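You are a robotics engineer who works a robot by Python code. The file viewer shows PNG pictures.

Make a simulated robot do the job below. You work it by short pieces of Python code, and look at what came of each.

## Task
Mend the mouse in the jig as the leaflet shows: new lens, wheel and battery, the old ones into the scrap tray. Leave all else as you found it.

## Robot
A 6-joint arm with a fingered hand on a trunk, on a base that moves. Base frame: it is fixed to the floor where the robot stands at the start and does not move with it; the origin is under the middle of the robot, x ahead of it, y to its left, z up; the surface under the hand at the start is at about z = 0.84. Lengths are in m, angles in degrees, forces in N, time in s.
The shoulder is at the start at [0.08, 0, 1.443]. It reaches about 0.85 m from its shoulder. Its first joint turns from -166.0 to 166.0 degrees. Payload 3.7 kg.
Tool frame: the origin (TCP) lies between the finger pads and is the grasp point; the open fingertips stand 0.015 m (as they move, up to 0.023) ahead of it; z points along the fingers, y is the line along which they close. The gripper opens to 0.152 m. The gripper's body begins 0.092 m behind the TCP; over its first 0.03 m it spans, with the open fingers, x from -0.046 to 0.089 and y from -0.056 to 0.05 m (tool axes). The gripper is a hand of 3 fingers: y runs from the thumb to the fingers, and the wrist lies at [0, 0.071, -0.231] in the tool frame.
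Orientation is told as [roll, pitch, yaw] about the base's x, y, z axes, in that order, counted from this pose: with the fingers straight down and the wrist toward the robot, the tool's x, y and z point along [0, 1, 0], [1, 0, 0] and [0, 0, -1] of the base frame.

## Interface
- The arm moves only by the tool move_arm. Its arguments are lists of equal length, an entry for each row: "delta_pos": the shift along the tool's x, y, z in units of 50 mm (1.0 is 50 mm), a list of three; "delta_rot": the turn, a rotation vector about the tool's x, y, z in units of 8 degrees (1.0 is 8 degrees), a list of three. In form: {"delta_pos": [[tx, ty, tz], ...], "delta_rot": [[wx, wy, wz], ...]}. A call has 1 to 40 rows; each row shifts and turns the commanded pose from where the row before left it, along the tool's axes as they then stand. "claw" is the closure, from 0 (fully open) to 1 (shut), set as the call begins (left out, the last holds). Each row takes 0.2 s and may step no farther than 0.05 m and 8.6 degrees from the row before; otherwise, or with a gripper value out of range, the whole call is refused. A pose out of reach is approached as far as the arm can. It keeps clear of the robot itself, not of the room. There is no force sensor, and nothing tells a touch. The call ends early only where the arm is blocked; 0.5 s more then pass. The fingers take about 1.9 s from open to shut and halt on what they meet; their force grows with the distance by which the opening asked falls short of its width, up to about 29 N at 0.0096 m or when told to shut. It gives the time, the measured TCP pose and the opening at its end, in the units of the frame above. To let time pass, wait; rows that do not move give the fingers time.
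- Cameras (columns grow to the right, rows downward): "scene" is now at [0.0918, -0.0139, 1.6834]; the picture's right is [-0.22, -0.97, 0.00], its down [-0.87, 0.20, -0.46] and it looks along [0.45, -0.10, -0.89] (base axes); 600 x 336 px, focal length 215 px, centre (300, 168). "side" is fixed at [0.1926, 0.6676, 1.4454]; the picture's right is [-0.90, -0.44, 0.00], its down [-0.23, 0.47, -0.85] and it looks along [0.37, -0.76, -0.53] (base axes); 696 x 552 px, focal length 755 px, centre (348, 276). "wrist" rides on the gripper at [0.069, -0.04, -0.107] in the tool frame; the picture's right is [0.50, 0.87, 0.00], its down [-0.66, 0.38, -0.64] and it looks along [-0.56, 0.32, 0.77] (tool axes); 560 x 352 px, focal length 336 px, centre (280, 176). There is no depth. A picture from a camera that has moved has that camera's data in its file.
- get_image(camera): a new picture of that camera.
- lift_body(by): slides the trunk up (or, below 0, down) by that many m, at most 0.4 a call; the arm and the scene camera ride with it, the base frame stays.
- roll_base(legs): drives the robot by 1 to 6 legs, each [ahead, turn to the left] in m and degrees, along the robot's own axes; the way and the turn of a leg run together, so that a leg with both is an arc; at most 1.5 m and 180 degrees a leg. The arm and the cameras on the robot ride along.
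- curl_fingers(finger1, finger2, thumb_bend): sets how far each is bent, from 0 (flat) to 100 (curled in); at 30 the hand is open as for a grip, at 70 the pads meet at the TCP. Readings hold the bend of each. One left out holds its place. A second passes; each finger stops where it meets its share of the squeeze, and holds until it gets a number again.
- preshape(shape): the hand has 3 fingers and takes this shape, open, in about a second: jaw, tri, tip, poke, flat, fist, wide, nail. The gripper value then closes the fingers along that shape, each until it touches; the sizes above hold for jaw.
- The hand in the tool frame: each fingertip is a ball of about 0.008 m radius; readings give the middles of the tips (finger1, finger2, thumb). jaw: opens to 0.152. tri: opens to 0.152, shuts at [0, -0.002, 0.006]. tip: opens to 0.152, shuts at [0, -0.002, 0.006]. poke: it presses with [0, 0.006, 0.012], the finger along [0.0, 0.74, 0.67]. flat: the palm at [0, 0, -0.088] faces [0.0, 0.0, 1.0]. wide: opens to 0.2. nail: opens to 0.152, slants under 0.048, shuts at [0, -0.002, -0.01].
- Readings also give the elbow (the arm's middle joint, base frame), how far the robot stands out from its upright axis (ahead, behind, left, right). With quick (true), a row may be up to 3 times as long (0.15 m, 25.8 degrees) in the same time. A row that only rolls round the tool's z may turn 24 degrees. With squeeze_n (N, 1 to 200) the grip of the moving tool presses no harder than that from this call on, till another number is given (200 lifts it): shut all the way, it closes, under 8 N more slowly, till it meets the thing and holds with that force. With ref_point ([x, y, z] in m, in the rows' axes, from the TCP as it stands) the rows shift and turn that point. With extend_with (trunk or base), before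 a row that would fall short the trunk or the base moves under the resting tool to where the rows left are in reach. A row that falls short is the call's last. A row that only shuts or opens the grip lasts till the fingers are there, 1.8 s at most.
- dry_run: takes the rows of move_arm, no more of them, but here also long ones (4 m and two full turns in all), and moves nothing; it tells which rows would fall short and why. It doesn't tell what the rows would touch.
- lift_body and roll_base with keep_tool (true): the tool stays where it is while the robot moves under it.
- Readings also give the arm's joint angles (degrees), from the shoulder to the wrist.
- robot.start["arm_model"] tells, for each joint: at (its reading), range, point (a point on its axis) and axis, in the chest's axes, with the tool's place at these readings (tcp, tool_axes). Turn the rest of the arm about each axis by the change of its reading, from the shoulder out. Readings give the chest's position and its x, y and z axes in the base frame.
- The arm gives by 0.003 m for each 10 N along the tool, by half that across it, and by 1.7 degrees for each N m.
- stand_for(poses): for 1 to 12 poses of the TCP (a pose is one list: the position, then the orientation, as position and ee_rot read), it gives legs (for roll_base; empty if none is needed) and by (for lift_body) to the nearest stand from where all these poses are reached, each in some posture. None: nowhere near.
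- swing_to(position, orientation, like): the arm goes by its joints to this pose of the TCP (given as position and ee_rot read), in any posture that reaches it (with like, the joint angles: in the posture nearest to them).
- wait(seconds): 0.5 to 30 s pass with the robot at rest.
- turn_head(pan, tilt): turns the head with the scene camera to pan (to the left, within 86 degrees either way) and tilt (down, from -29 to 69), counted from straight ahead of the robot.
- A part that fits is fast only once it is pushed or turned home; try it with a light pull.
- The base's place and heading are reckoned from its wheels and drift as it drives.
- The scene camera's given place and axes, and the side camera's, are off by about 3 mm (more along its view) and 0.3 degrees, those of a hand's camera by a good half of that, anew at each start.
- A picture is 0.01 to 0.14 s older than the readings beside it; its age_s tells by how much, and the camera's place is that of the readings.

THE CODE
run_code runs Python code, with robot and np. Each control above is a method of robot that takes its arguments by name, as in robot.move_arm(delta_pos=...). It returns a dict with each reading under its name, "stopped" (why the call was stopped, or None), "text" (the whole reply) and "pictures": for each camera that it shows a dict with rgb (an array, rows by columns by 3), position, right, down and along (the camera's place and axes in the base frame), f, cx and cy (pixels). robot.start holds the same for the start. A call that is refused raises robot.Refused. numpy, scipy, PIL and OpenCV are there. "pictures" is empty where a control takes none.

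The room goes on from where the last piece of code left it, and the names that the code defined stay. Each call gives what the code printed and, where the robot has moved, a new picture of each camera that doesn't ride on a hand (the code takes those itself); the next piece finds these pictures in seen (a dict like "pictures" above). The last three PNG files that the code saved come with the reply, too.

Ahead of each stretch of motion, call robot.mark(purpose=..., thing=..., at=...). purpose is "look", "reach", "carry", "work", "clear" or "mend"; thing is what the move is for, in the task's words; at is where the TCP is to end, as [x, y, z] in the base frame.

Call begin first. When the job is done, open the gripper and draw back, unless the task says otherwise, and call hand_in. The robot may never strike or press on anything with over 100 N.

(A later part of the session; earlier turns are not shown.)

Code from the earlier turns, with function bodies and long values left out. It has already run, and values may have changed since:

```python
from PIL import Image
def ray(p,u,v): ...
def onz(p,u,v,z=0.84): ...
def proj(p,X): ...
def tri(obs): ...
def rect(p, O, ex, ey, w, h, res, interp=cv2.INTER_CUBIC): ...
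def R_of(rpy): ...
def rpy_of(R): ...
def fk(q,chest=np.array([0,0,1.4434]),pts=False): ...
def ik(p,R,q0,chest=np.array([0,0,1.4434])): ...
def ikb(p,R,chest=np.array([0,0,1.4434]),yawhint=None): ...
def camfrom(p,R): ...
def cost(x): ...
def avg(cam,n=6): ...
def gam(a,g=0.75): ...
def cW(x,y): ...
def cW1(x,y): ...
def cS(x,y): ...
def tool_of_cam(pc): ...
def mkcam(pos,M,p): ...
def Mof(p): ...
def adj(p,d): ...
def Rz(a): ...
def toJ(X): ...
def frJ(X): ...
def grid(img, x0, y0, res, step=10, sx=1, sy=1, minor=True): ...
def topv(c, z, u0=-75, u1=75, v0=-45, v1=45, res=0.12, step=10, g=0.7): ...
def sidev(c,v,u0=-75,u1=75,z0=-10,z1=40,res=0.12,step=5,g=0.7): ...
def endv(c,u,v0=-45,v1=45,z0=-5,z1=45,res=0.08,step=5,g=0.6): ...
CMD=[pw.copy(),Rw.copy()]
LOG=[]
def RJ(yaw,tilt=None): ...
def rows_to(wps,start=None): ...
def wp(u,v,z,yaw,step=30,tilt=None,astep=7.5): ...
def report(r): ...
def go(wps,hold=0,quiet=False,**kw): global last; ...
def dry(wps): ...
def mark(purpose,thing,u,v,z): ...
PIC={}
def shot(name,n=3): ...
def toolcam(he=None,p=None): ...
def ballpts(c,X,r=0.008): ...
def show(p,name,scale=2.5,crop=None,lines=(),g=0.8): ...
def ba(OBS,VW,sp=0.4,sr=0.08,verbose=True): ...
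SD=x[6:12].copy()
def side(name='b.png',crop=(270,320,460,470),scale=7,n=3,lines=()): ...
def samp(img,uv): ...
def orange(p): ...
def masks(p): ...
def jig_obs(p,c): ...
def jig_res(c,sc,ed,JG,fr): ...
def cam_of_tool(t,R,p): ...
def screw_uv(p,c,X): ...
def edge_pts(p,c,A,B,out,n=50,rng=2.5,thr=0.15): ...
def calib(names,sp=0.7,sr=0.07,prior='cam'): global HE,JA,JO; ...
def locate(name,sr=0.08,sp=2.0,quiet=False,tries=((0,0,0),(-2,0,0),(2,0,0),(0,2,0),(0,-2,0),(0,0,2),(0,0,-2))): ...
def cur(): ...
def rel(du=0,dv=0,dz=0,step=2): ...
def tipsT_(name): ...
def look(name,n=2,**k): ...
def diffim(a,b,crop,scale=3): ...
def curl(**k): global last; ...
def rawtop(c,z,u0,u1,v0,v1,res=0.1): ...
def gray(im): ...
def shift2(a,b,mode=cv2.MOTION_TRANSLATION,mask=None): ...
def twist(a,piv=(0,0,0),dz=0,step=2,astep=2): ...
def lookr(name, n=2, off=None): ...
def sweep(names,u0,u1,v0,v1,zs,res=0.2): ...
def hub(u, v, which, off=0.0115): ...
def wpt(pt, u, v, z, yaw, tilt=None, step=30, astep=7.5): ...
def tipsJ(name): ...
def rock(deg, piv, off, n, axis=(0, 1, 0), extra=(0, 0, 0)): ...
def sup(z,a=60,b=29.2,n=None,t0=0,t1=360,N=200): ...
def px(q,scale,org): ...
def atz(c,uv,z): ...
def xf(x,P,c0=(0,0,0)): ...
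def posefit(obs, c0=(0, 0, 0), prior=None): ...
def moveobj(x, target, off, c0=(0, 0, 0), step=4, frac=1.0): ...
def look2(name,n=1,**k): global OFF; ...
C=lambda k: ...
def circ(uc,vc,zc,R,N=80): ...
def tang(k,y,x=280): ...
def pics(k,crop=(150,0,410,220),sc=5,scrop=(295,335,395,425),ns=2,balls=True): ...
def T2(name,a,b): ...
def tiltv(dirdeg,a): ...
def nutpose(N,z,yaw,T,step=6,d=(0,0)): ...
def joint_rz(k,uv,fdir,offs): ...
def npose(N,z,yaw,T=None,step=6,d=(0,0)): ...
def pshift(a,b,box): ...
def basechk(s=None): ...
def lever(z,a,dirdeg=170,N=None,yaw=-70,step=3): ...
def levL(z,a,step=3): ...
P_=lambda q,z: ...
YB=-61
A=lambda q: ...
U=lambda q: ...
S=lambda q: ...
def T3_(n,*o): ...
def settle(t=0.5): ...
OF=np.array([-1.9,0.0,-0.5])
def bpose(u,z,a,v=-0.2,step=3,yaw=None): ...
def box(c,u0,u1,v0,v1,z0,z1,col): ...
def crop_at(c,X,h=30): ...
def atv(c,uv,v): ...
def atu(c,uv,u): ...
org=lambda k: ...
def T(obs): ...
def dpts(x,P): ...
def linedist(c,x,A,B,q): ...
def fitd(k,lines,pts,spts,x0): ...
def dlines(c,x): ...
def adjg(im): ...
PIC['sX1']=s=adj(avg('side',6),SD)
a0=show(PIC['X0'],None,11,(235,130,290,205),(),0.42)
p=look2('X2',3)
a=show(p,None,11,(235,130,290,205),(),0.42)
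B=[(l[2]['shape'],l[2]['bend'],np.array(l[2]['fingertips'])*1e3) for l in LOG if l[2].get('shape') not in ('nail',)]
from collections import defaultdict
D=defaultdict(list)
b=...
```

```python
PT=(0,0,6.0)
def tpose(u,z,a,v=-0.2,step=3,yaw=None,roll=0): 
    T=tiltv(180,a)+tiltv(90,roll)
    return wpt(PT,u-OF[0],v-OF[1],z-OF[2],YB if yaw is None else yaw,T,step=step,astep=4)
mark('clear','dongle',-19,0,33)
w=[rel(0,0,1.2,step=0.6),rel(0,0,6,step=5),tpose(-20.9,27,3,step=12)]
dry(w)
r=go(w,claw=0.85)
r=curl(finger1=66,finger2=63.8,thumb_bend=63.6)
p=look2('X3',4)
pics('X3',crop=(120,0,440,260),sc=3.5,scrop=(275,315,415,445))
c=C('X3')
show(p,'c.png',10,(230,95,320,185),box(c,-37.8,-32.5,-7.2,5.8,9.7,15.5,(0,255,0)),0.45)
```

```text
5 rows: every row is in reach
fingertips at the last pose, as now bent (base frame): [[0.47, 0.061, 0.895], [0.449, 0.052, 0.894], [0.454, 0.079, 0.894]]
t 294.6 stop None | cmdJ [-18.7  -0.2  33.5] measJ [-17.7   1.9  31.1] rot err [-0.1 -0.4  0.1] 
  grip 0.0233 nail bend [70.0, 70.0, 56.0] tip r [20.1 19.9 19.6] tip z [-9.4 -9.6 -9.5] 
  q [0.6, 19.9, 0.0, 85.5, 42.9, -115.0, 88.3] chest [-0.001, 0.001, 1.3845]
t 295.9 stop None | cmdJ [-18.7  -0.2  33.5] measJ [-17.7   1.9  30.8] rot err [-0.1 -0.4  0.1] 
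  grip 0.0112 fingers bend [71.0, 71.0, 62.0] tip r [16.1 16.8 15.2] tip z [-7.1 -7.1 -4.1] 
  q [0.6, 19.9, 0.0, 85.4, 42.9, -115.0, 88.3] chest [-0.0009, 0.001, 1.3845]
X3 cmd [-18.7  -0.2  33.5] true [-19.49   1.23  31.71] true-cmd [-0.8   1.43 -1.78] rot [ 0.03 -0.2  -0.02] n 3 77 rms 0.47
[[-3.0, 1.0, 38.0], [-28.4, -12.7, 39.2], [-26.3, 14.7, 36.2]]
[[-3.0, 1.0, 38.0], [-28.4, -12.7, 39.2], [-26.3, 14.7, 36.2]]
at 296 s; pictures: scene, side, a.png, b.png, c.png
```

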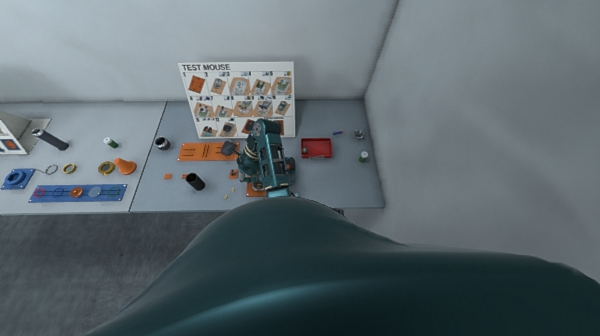

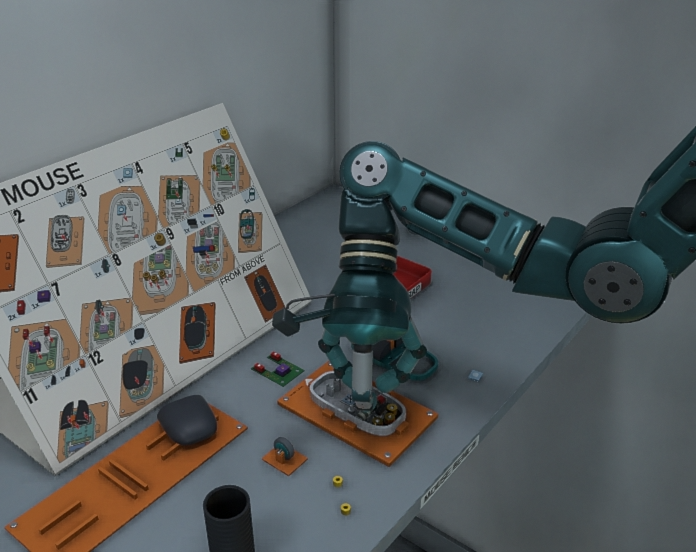

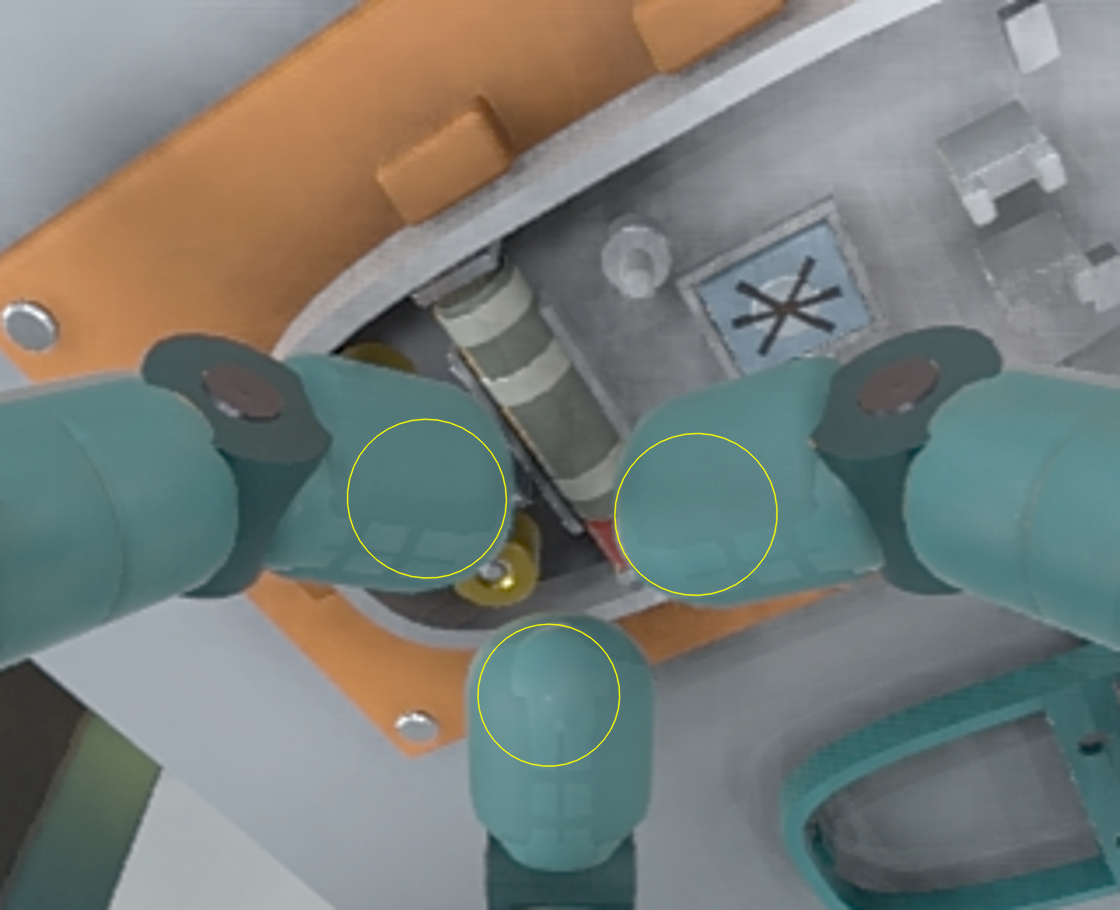

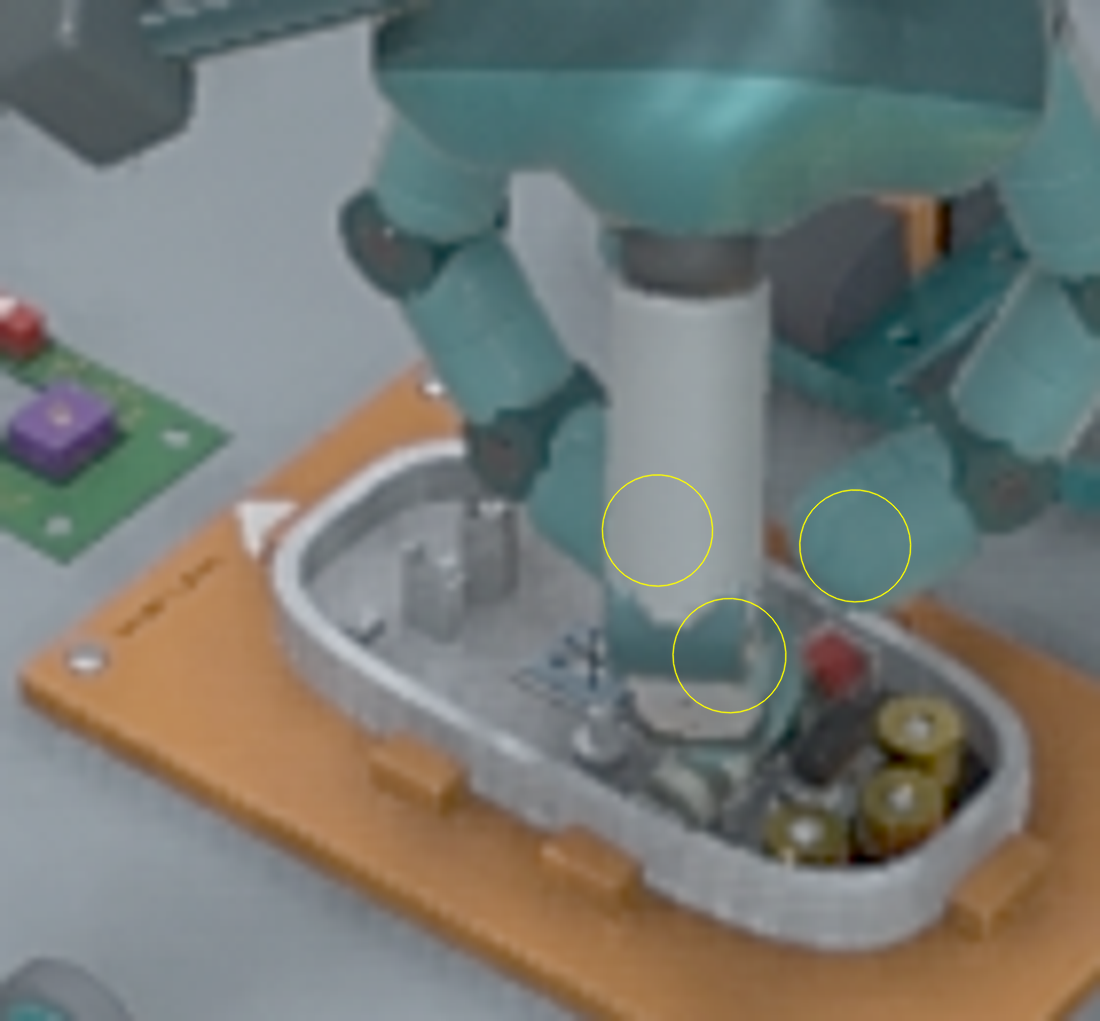

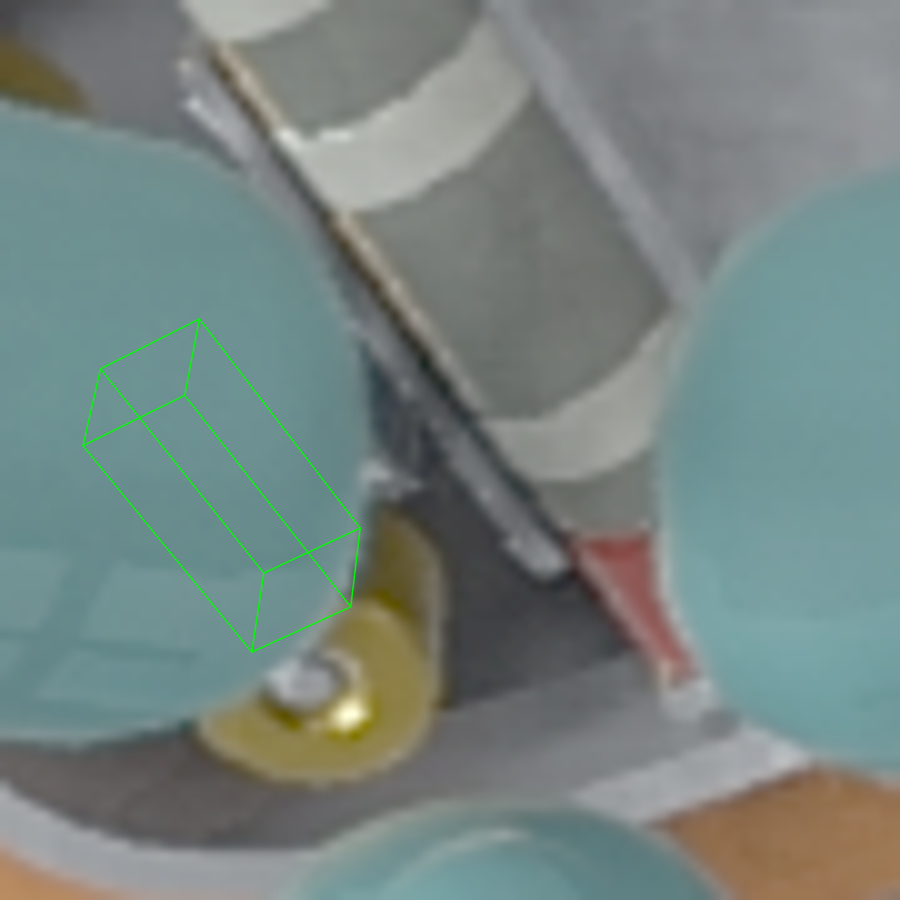

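```python
mark('reach','old battery',-19,0,22)
r=robot.lift_body(by=0.06,keep_tool=True);LOG.append((CMD[0].copy(),CMD[1].copy(),{a:v for a,v in r.items() if a!='pictures'}));report(r);print(r['text'])
p=look2('X4',3)
pics('X4',crop=(120,0,440,260),sc=3.5,scrop=(275,315,415,445))
```

```text
t 296.7 stop None | cmdJ [-18.7  -0.2  33.5] measJ [-17.7   1.9  30.8] rot err [-0.1 -0.4  0.1] 
  grip 0.0069 fingers bend [72.0, 72.0, 63.0] tip r [12.4 14.1 12.6] tip z [-7.9 -7.3 -4.2] 
  q [0.6, 19.9, 0.0, 85.4, 42.9, -115.0, 88.3] chest [-0.0009, 0.001, 1.3845]
clock: 296.7
position: [0.46, 0.0653, 0.8808]
ee_rot: [-2.3, 1.2, -72.6]
grip_width: 0.0069
shape: fingers
bend: [72.0, 72.0, 63.0]
fingertips: [[0.0104, 0.0068, -0.0079], [-0.0117, 0.0078, -0.0073], [-0.0002, -0.0126, -0.0042]]
joint angles: [0.6, 19.9, 0.0, 85.4, 42.9, -115.0, 88.3]
elbow: [0.228, -0.0007, 1.0748]
out of reach, approached as far as the arm can: row 1
trunk travel left (down, up): [-0.744, 0.096]
robot x, y, heading: [0.0011, -0.0021, 0.0]
stands out: [0.545, 0.268, 0.304, 0.304]
chest position: [-0.0009, 0.001, 1.3845]
chest axes: [[1.0, 0.0, 0.0], [0.0, 1.0, 0.0], [0.0, 0.0, 1.0]]
head pan, tilt: [-12.9, 62.8]
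X4 cmd [-18.7  -0.2  33.5] true [-19.5    1.23  31.7 ] true-cmd [-0.81  1.43 -1.8 ] rot [ 0.03 -0.21 -0.02] n 3 78 rms 0.51
[[-6.7, 0.3, 39.0], [-25.6, -11.3, 39.3], [-25.6, 12.1, 36.2]]
[[-6.7, 0.3, 39.0], [-25.6, -11.3, 39.3], [-25.6, 12.1, 36.2]]
at 297 s; pictures: scene, side, a.png, b.png
```

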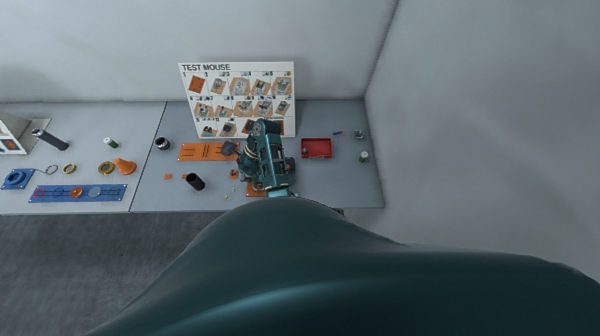

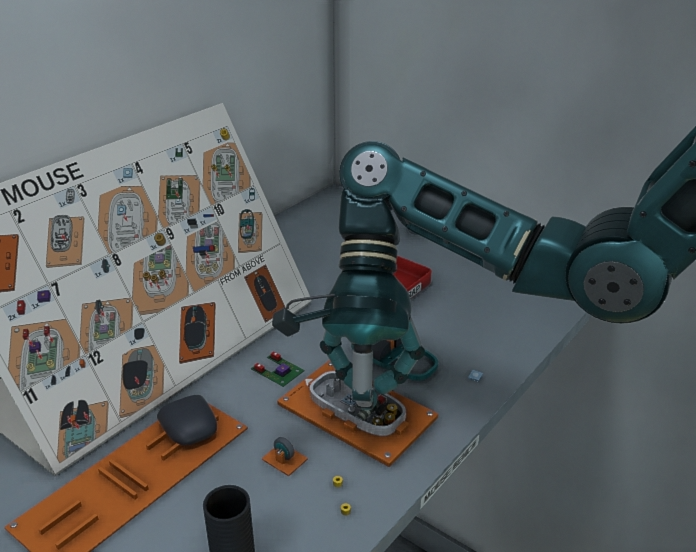

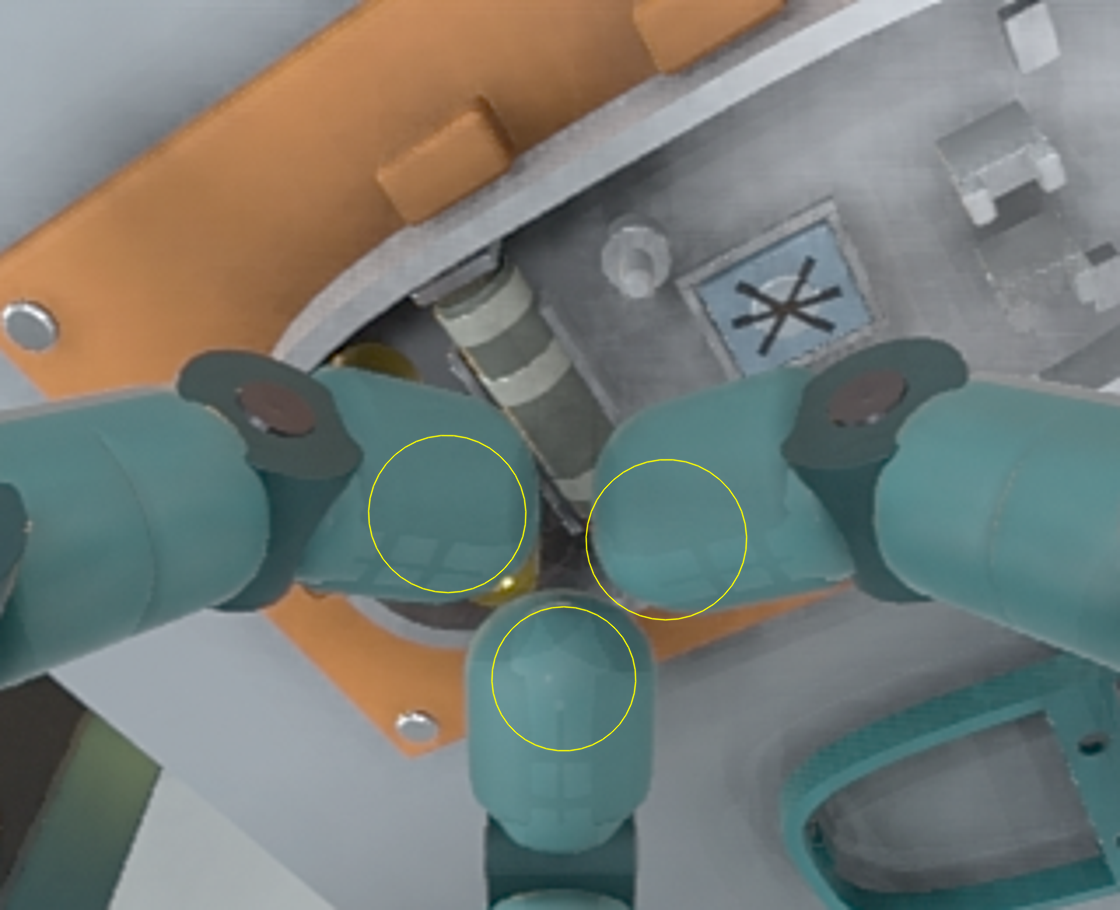

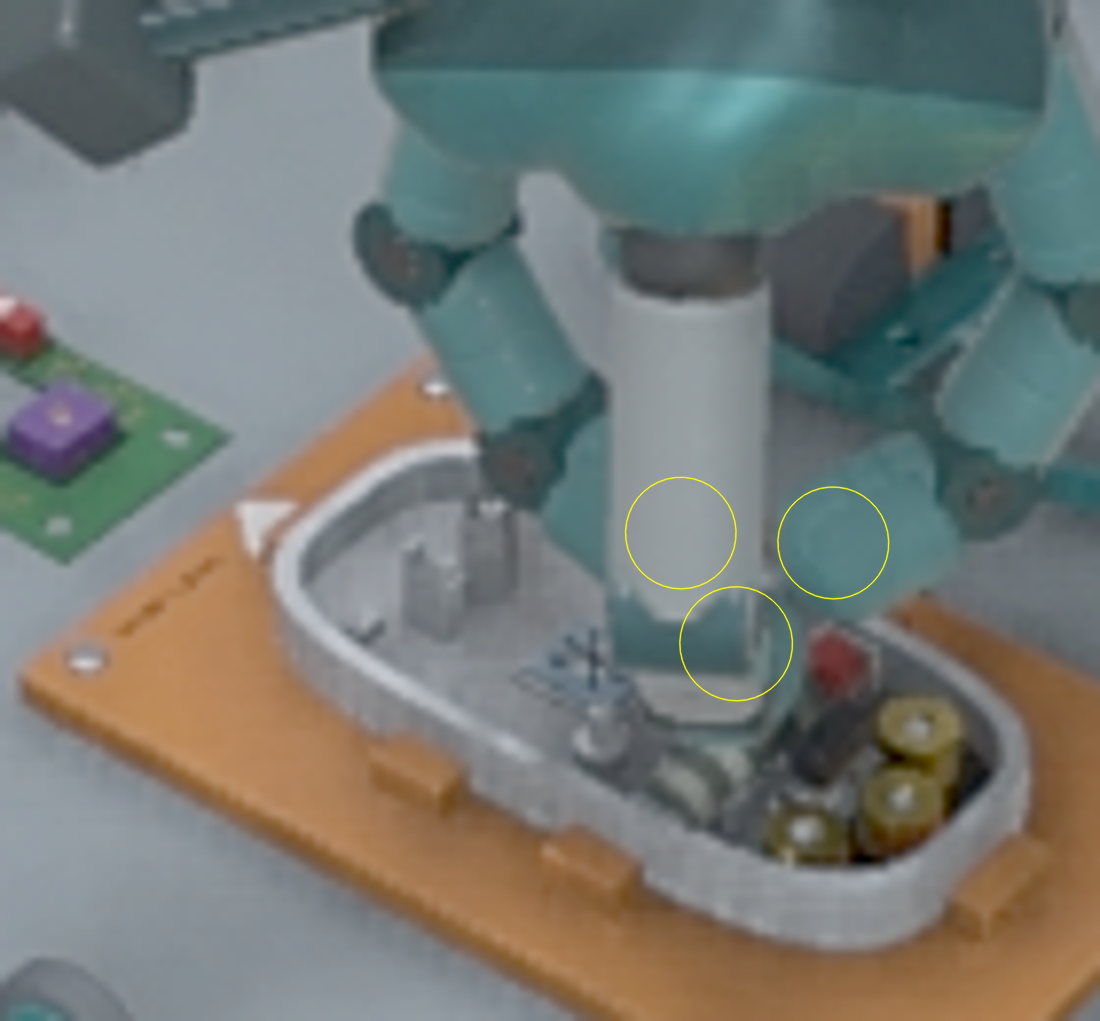

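```python
z0=LOG[-1][2]['chest position'][2]
r=robot.lift_body(by=0.04)
CMD[0]=CMD[0]+np.array([0,0,0.04])
LOG.append((CMD[0].copy(),CMD[1].copy(),{a:v for a,v in r.items() if a!='pictures'}));report(r)
r=robot.preshape(shape='tip');LOG.append((CMD[0].copy(),CMD[1].copy(),{a:v for a,v in r.items() if a!='pictures'}));report(r)
w=[tpose(-20.9,32,5,step=10)]
dry(w)
r=go(w,hold=2,claw=0.835,squeeze_n=30)
p=look2('X5',4)
pics('X5',crop=(120,0,440,260),sc=3.5,scrop=(275,315,415,445))
```

```text
t 297.8 stop None | cmdJ [-18.7  -0.2  73.5] measJ [-17.6   1.   70.9] rot err [-0.1 -0.4  0.1] 
  grip 0.0033 fingers bend [74.0, 73.0, 63.0] tip r [ 8.7 10.8 12.6] tip z [-6.7 -7.2 -4.2] 
  q [0.6, 19.9, 0.0, 85.5, 43.0, -115.1, 88.4] chest [0.0003, -0.001, 1.4219]
t 298.7 stop None | cmdJ [-18.7  -0.2  73.5] measJ [-17.7   1.1  71.4] rot err [-0.1 -0.4  0.1] 
  grip 0.1456 tip bend [31.0, 31.0, 32.0] tip r [83.1 81.9 83.6] tip z [6.8 7.2 7. ] 
  q [0.6, 20.0, 0.0, 85.6, 43.0, -115.1, 88.4] chest [-0.0001, -0.001, 1.4219]
4 rows: every row is in reach
fingertips at the last pose, as now bent (base frame): [[0.54, 0.046, 0.873], [0.403, 0.004, 0.884], [0.435, 0.145, 0.885]]
t 300.6 stop None | cmdJ [-18.5  -0.2  38.5] measJ [-18.7   0.9  37.6] rot err [ 0.1 -0.3 -0.1] 
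  grip 0.0721 tip bend [47.0, 56.0, 50.0] tip r [51.4 34.  45.5] tip z [6.4 5.9 6.2] 
  q [0.9, 21.0, 0.0, 75.9, 41.6, -110.4, 83.7] chest [-0.0002, -0.001, 1.4219]
X5 cmd [-18.5  -0.2  38.5] true [-20.08   0.86  36.4 ] true-cmd [-1.61  1.06 -2.08] rot [ 0.02 -0.13 -0.13] n 3 74 rms 0.47
[[30.6, 0.1, 25.7], [-38.1, -28.2, 32.0], [-42.8, 40.6, 32.1]]
[[30.6, 0.1, 25.7], [-38.1, -28.2, 32.0], [-42.8, 40.6, 32.1]]
at 302 s; pictures: scene, side, a.png, b.png
```

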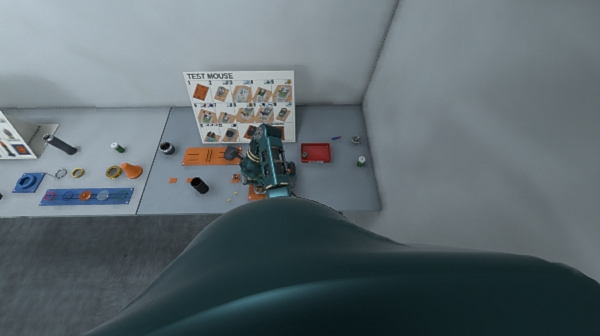

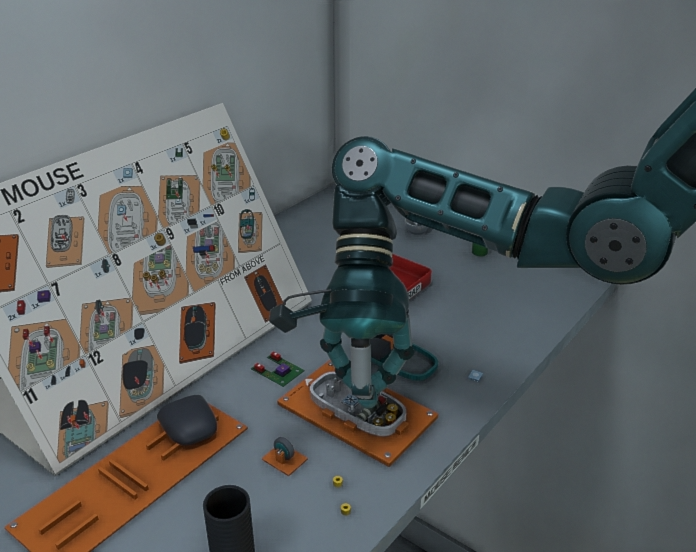

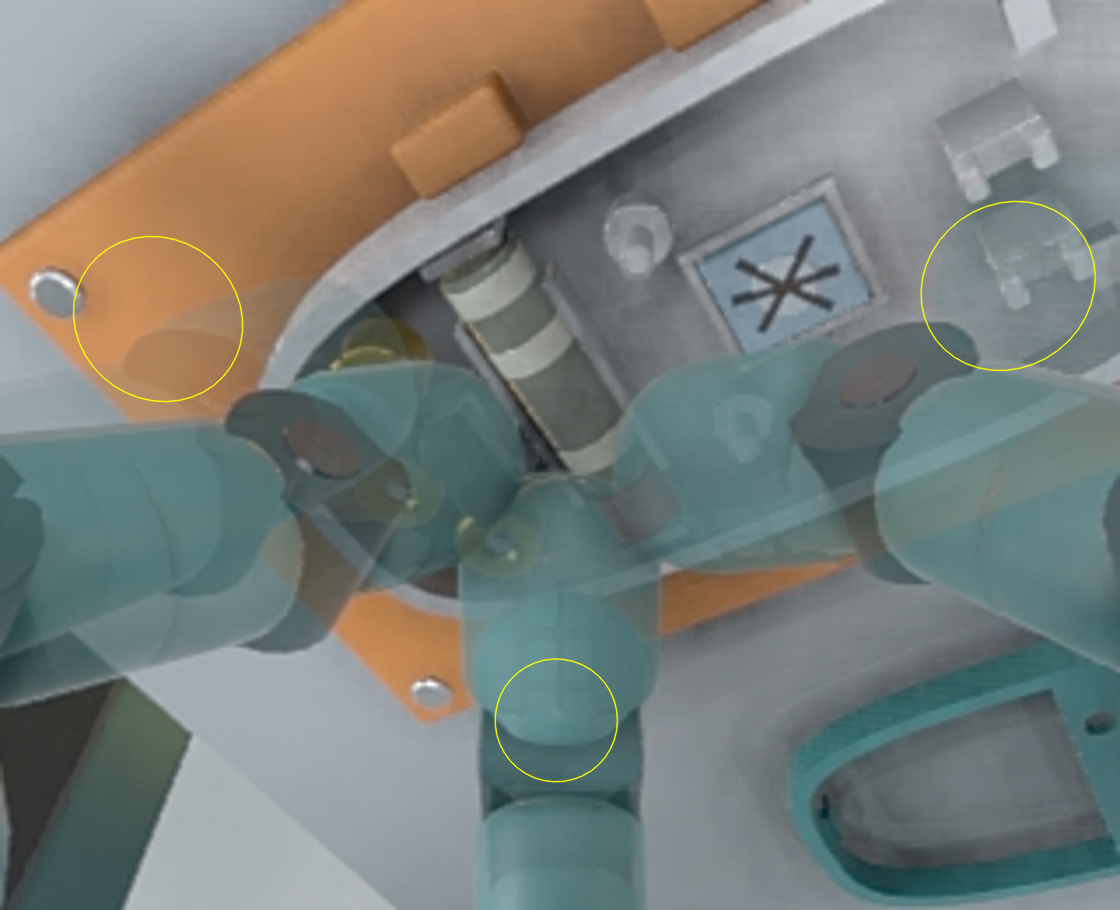

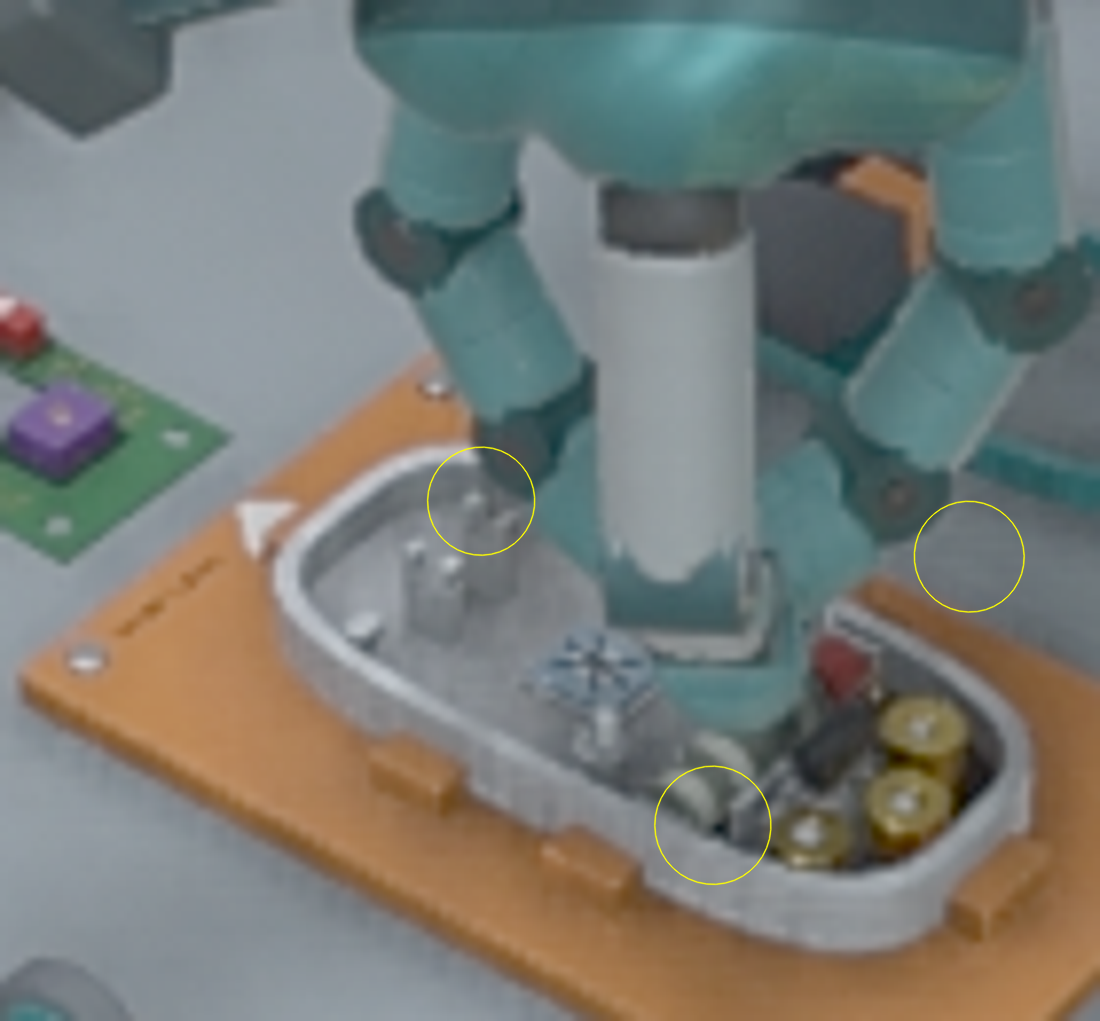

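```python
r=curl(finger1=66,finger2=63.8,thumb_bend=63.6)
p=look2('X6',4)
pics('X6',crop=(120,0,440,260),sc=3.5,scrop=(275,315,415,445))
```

```text
t 302.6 stop None | cmdJ [-18.5  -0.2  38.5] measJ [-18.6   1.   37.6] rot err [ 0.1 -0.3 -0.1] 
  grip 0.0181 fingers bend [66.0, 63.0, 63.0] tip r [16.8 22.1 22. ] tip z [5.8 6.6 5.8] 
  q [0.9, 21.0, 0.0, 75.9, 41.6, -110.4, 83.7] chest [0.0, -0.001, 1.4219]
X6 cmd [-18.5  -0.2  38.5] true [-19.81   0.9   36.42] true-cmd [-1.33  1.1  -2.06] rot [ 0.   -0.09 -0.13] n 3 84 rms 0.49
[[-3.6, 1.3, 29.2], [-31.9, -17.9, 30.8], [-31.1, 20.1, 31.6]]
[[-3.6, 1.3, 29.2], [-31.9, -17.9, 30.8], [-31.1, 20.1, 31.6]]
at 303 s; pictures: scene, side, a.png, b.png
```

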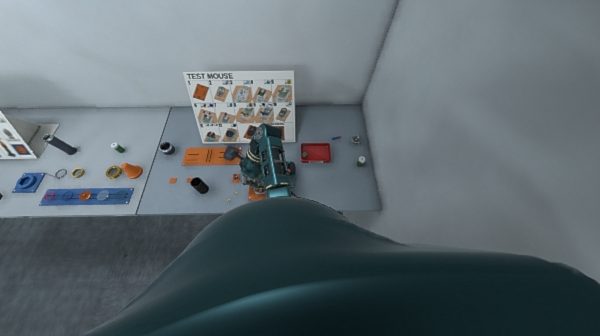

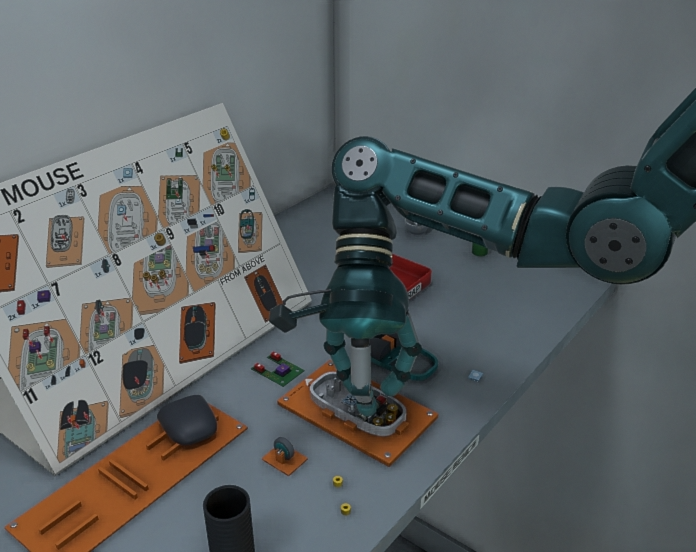

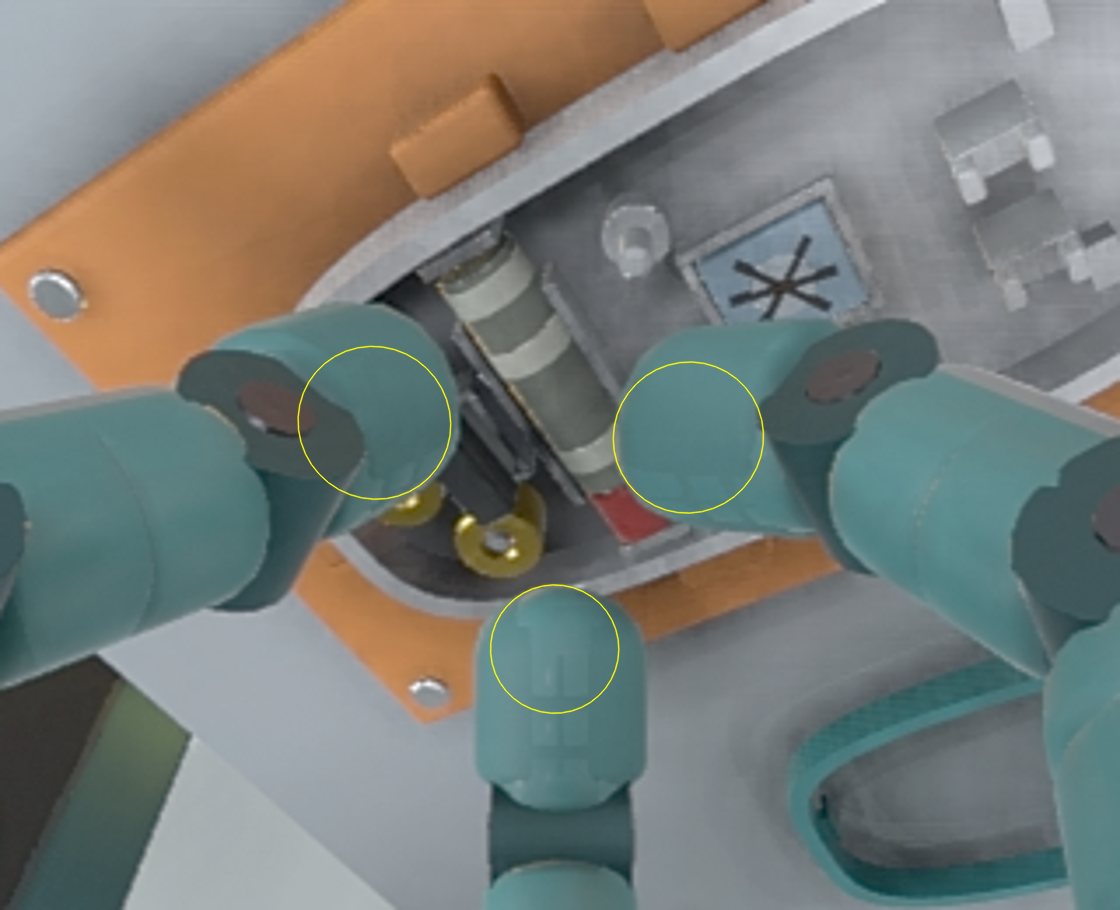

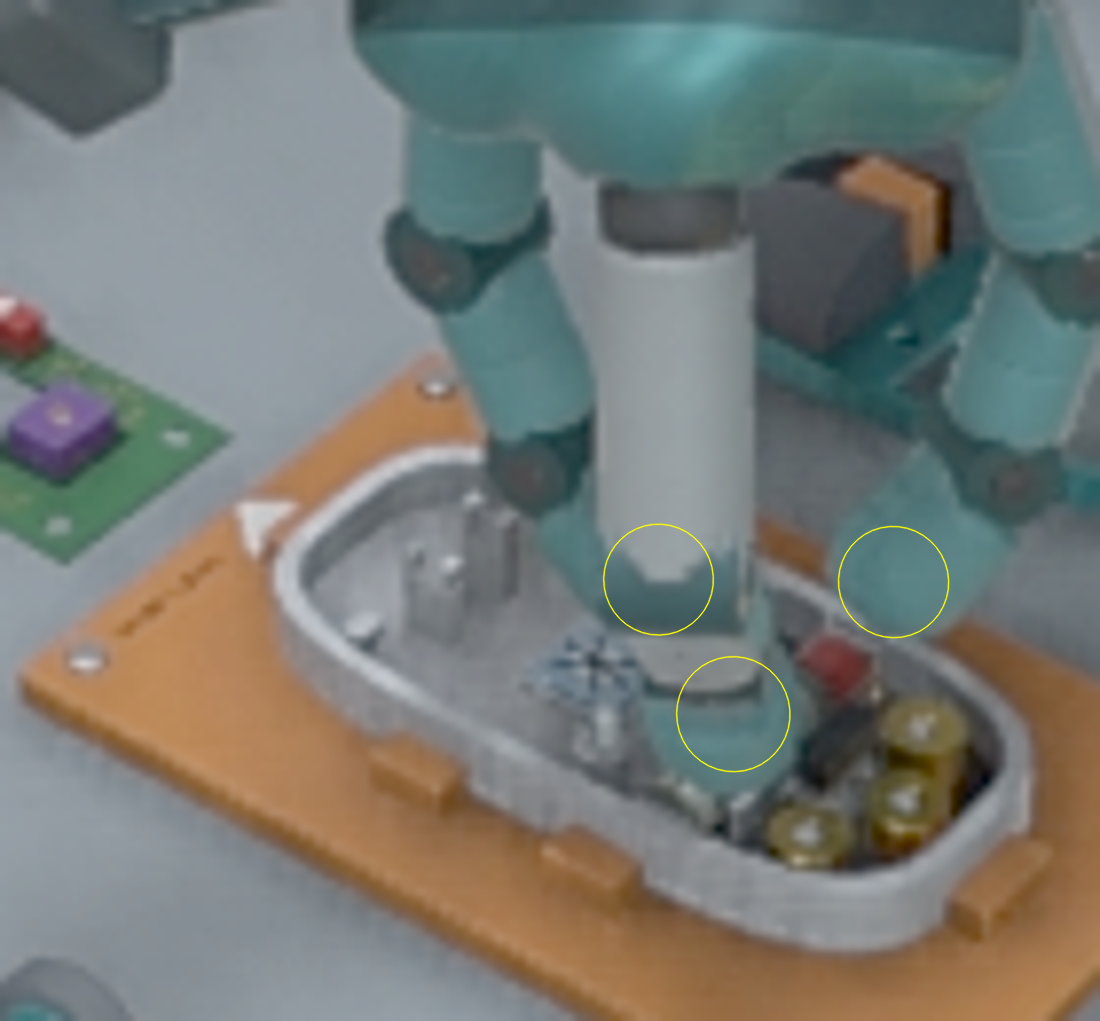

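```python
c=C('X6')
a=topv(c,9.7,-60,-5,-32,32,0.08,5,0.5)
b=topv(C('M4'),11.2,-60,-5,-32,32,0.08,5,0.5)
Image.fromarray(np.hstack([a,b])).save('a.png')
def circ(c,u,v,z,r,col=(0,255,0)):
    t=np.linspace(0,2*np.pi,50);return (proj(c,frJ(np.stack([u+r*np.cos(t),v+r*np.sin(t),z+0*t],1))),col)
def cyl(c,u,z,r,v0,v1,col=(255,255,0)):
    o=toJ(c['position']);d=np.array([o[0]-u,o[2]-z]);D=np.linalg.norm(d);a0=np.arctan2(d[1],d[0]);da=np.arccos(r/D)
    L=[(proj(c,frJ([[u+r*np.cos(a),v,z+r*np.sin(a)] for v in (v0,v1)])),col) for a in (a0+da,a0-da)]
    t=np.linspace(a0-da,a0+da,30)
    return L+[(proj(c,frJ(np.stack([u+r*np.cos(t),v+0*t,z+r*np.sin(t)],1))),col) for v in (v0,v1)]
L=cyl(c,-21,7,5.25,-21.5,21.5)+[circ(c,-40,-14,9.7,5.5),circ(c,-40,14,9.7,5.5),circ(c,-2.7,14,12,1.75)]+box(c,-37.8,-32.5,-7.2,5.8,9.7,15.5,(0,255,255))
show(PIC['X6'],'b.png',8,(210,50,340,185),L,0.5)
```

```text
at 303 s; pictures: a.png, b.png
```

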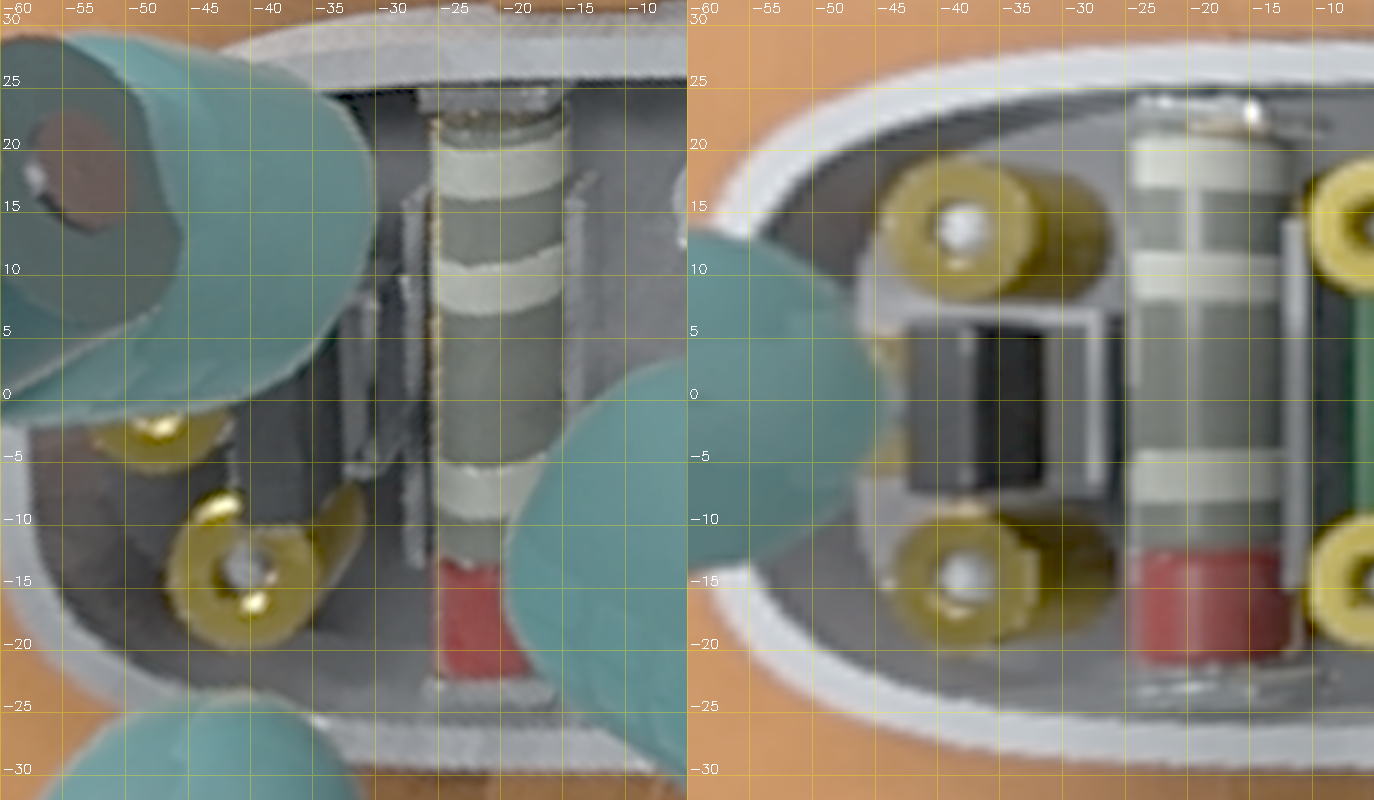

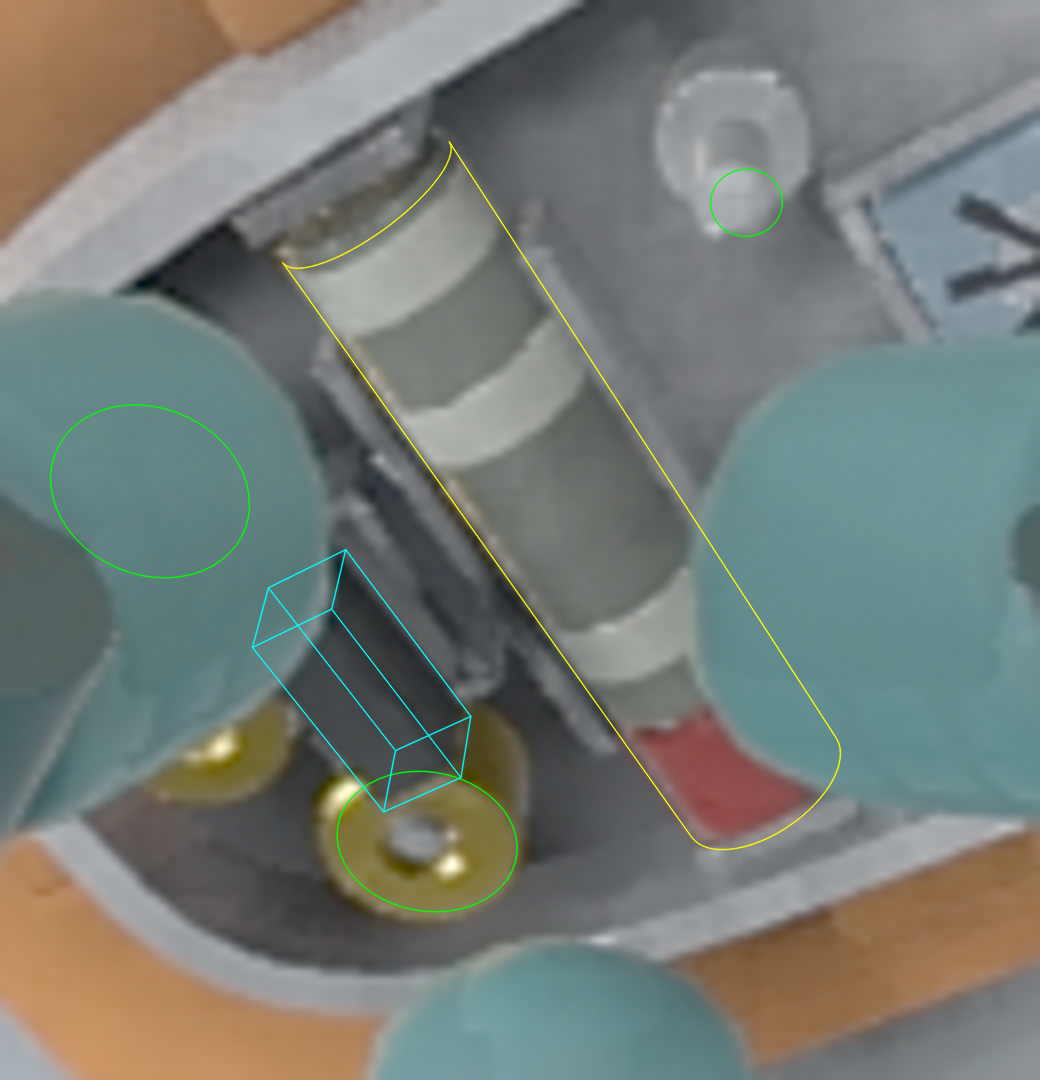

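```python
OF=np.array([-1.5,1.1,-2.0])
r=go([tpose(-20.6,16.6,5.2,v=-0.1,step=5)],hold=1,squeeze_n=6)
r=curl(finger1=66.8,finger2=64.4,thumb_bend=64.2)
p=look2('X7',4)
pics('X7',crop=(120,0,440,260),sc=3.5,scrop=(275,315,415,445))
```

```text
t 303.5 stop None | cmdJ [-18.6  -1.2  24.6] measJ [-18.1  -0.3  23.2] rot err [ 0.1 -0.4 -0.1] 
  grip 0.0181 fingers bend [66.0, 63.0, 63.0] tip r [16.8 22.1 22. ] tip z [5.8 6.6 5.8] 
  q [1.1, 21.1, 0.0, 72.8, 40.9, -108.3, 81.5] chest [-0.0001, -0.001, 1.4219]
t 304.4 stop None | cmdJ [-18.6  -1.2  24.6] measJ [-17.9  -0.3  23.3] rot err [ 0.1 -0.5 -0.1] 
  grip 0.0161 fingers bend [66.0, 64.0, 64.0] tip r [16.8 20.5 21. ] tip z [5.8 5.9 6.5] 
  q [1.1, 21.1, 0.0, 72.9, 40.9, -108.3, 81.5] chest [-0.0001, -0.001, 1.4219]
X7 cmd [-18.6  -1.2  24.6] true [-19.82  -0.4   22.93] true-cmd [-1.26  0.8  -1.64] rot [ 0.01 -0.27 -0.15] n 3 66 rms 0.5
[[-3.6, -0.0, 15.7], [-30.5, -18.1, 17.9], [-30.1, 18.2, 17.3]]
[[-3.6, -0.0, 15.7], [-30.5, -18.1, 17.9], [-30.1, 18.2, 17.3]]
at 305 s; pictures: scene, side, a.png, b.png
```

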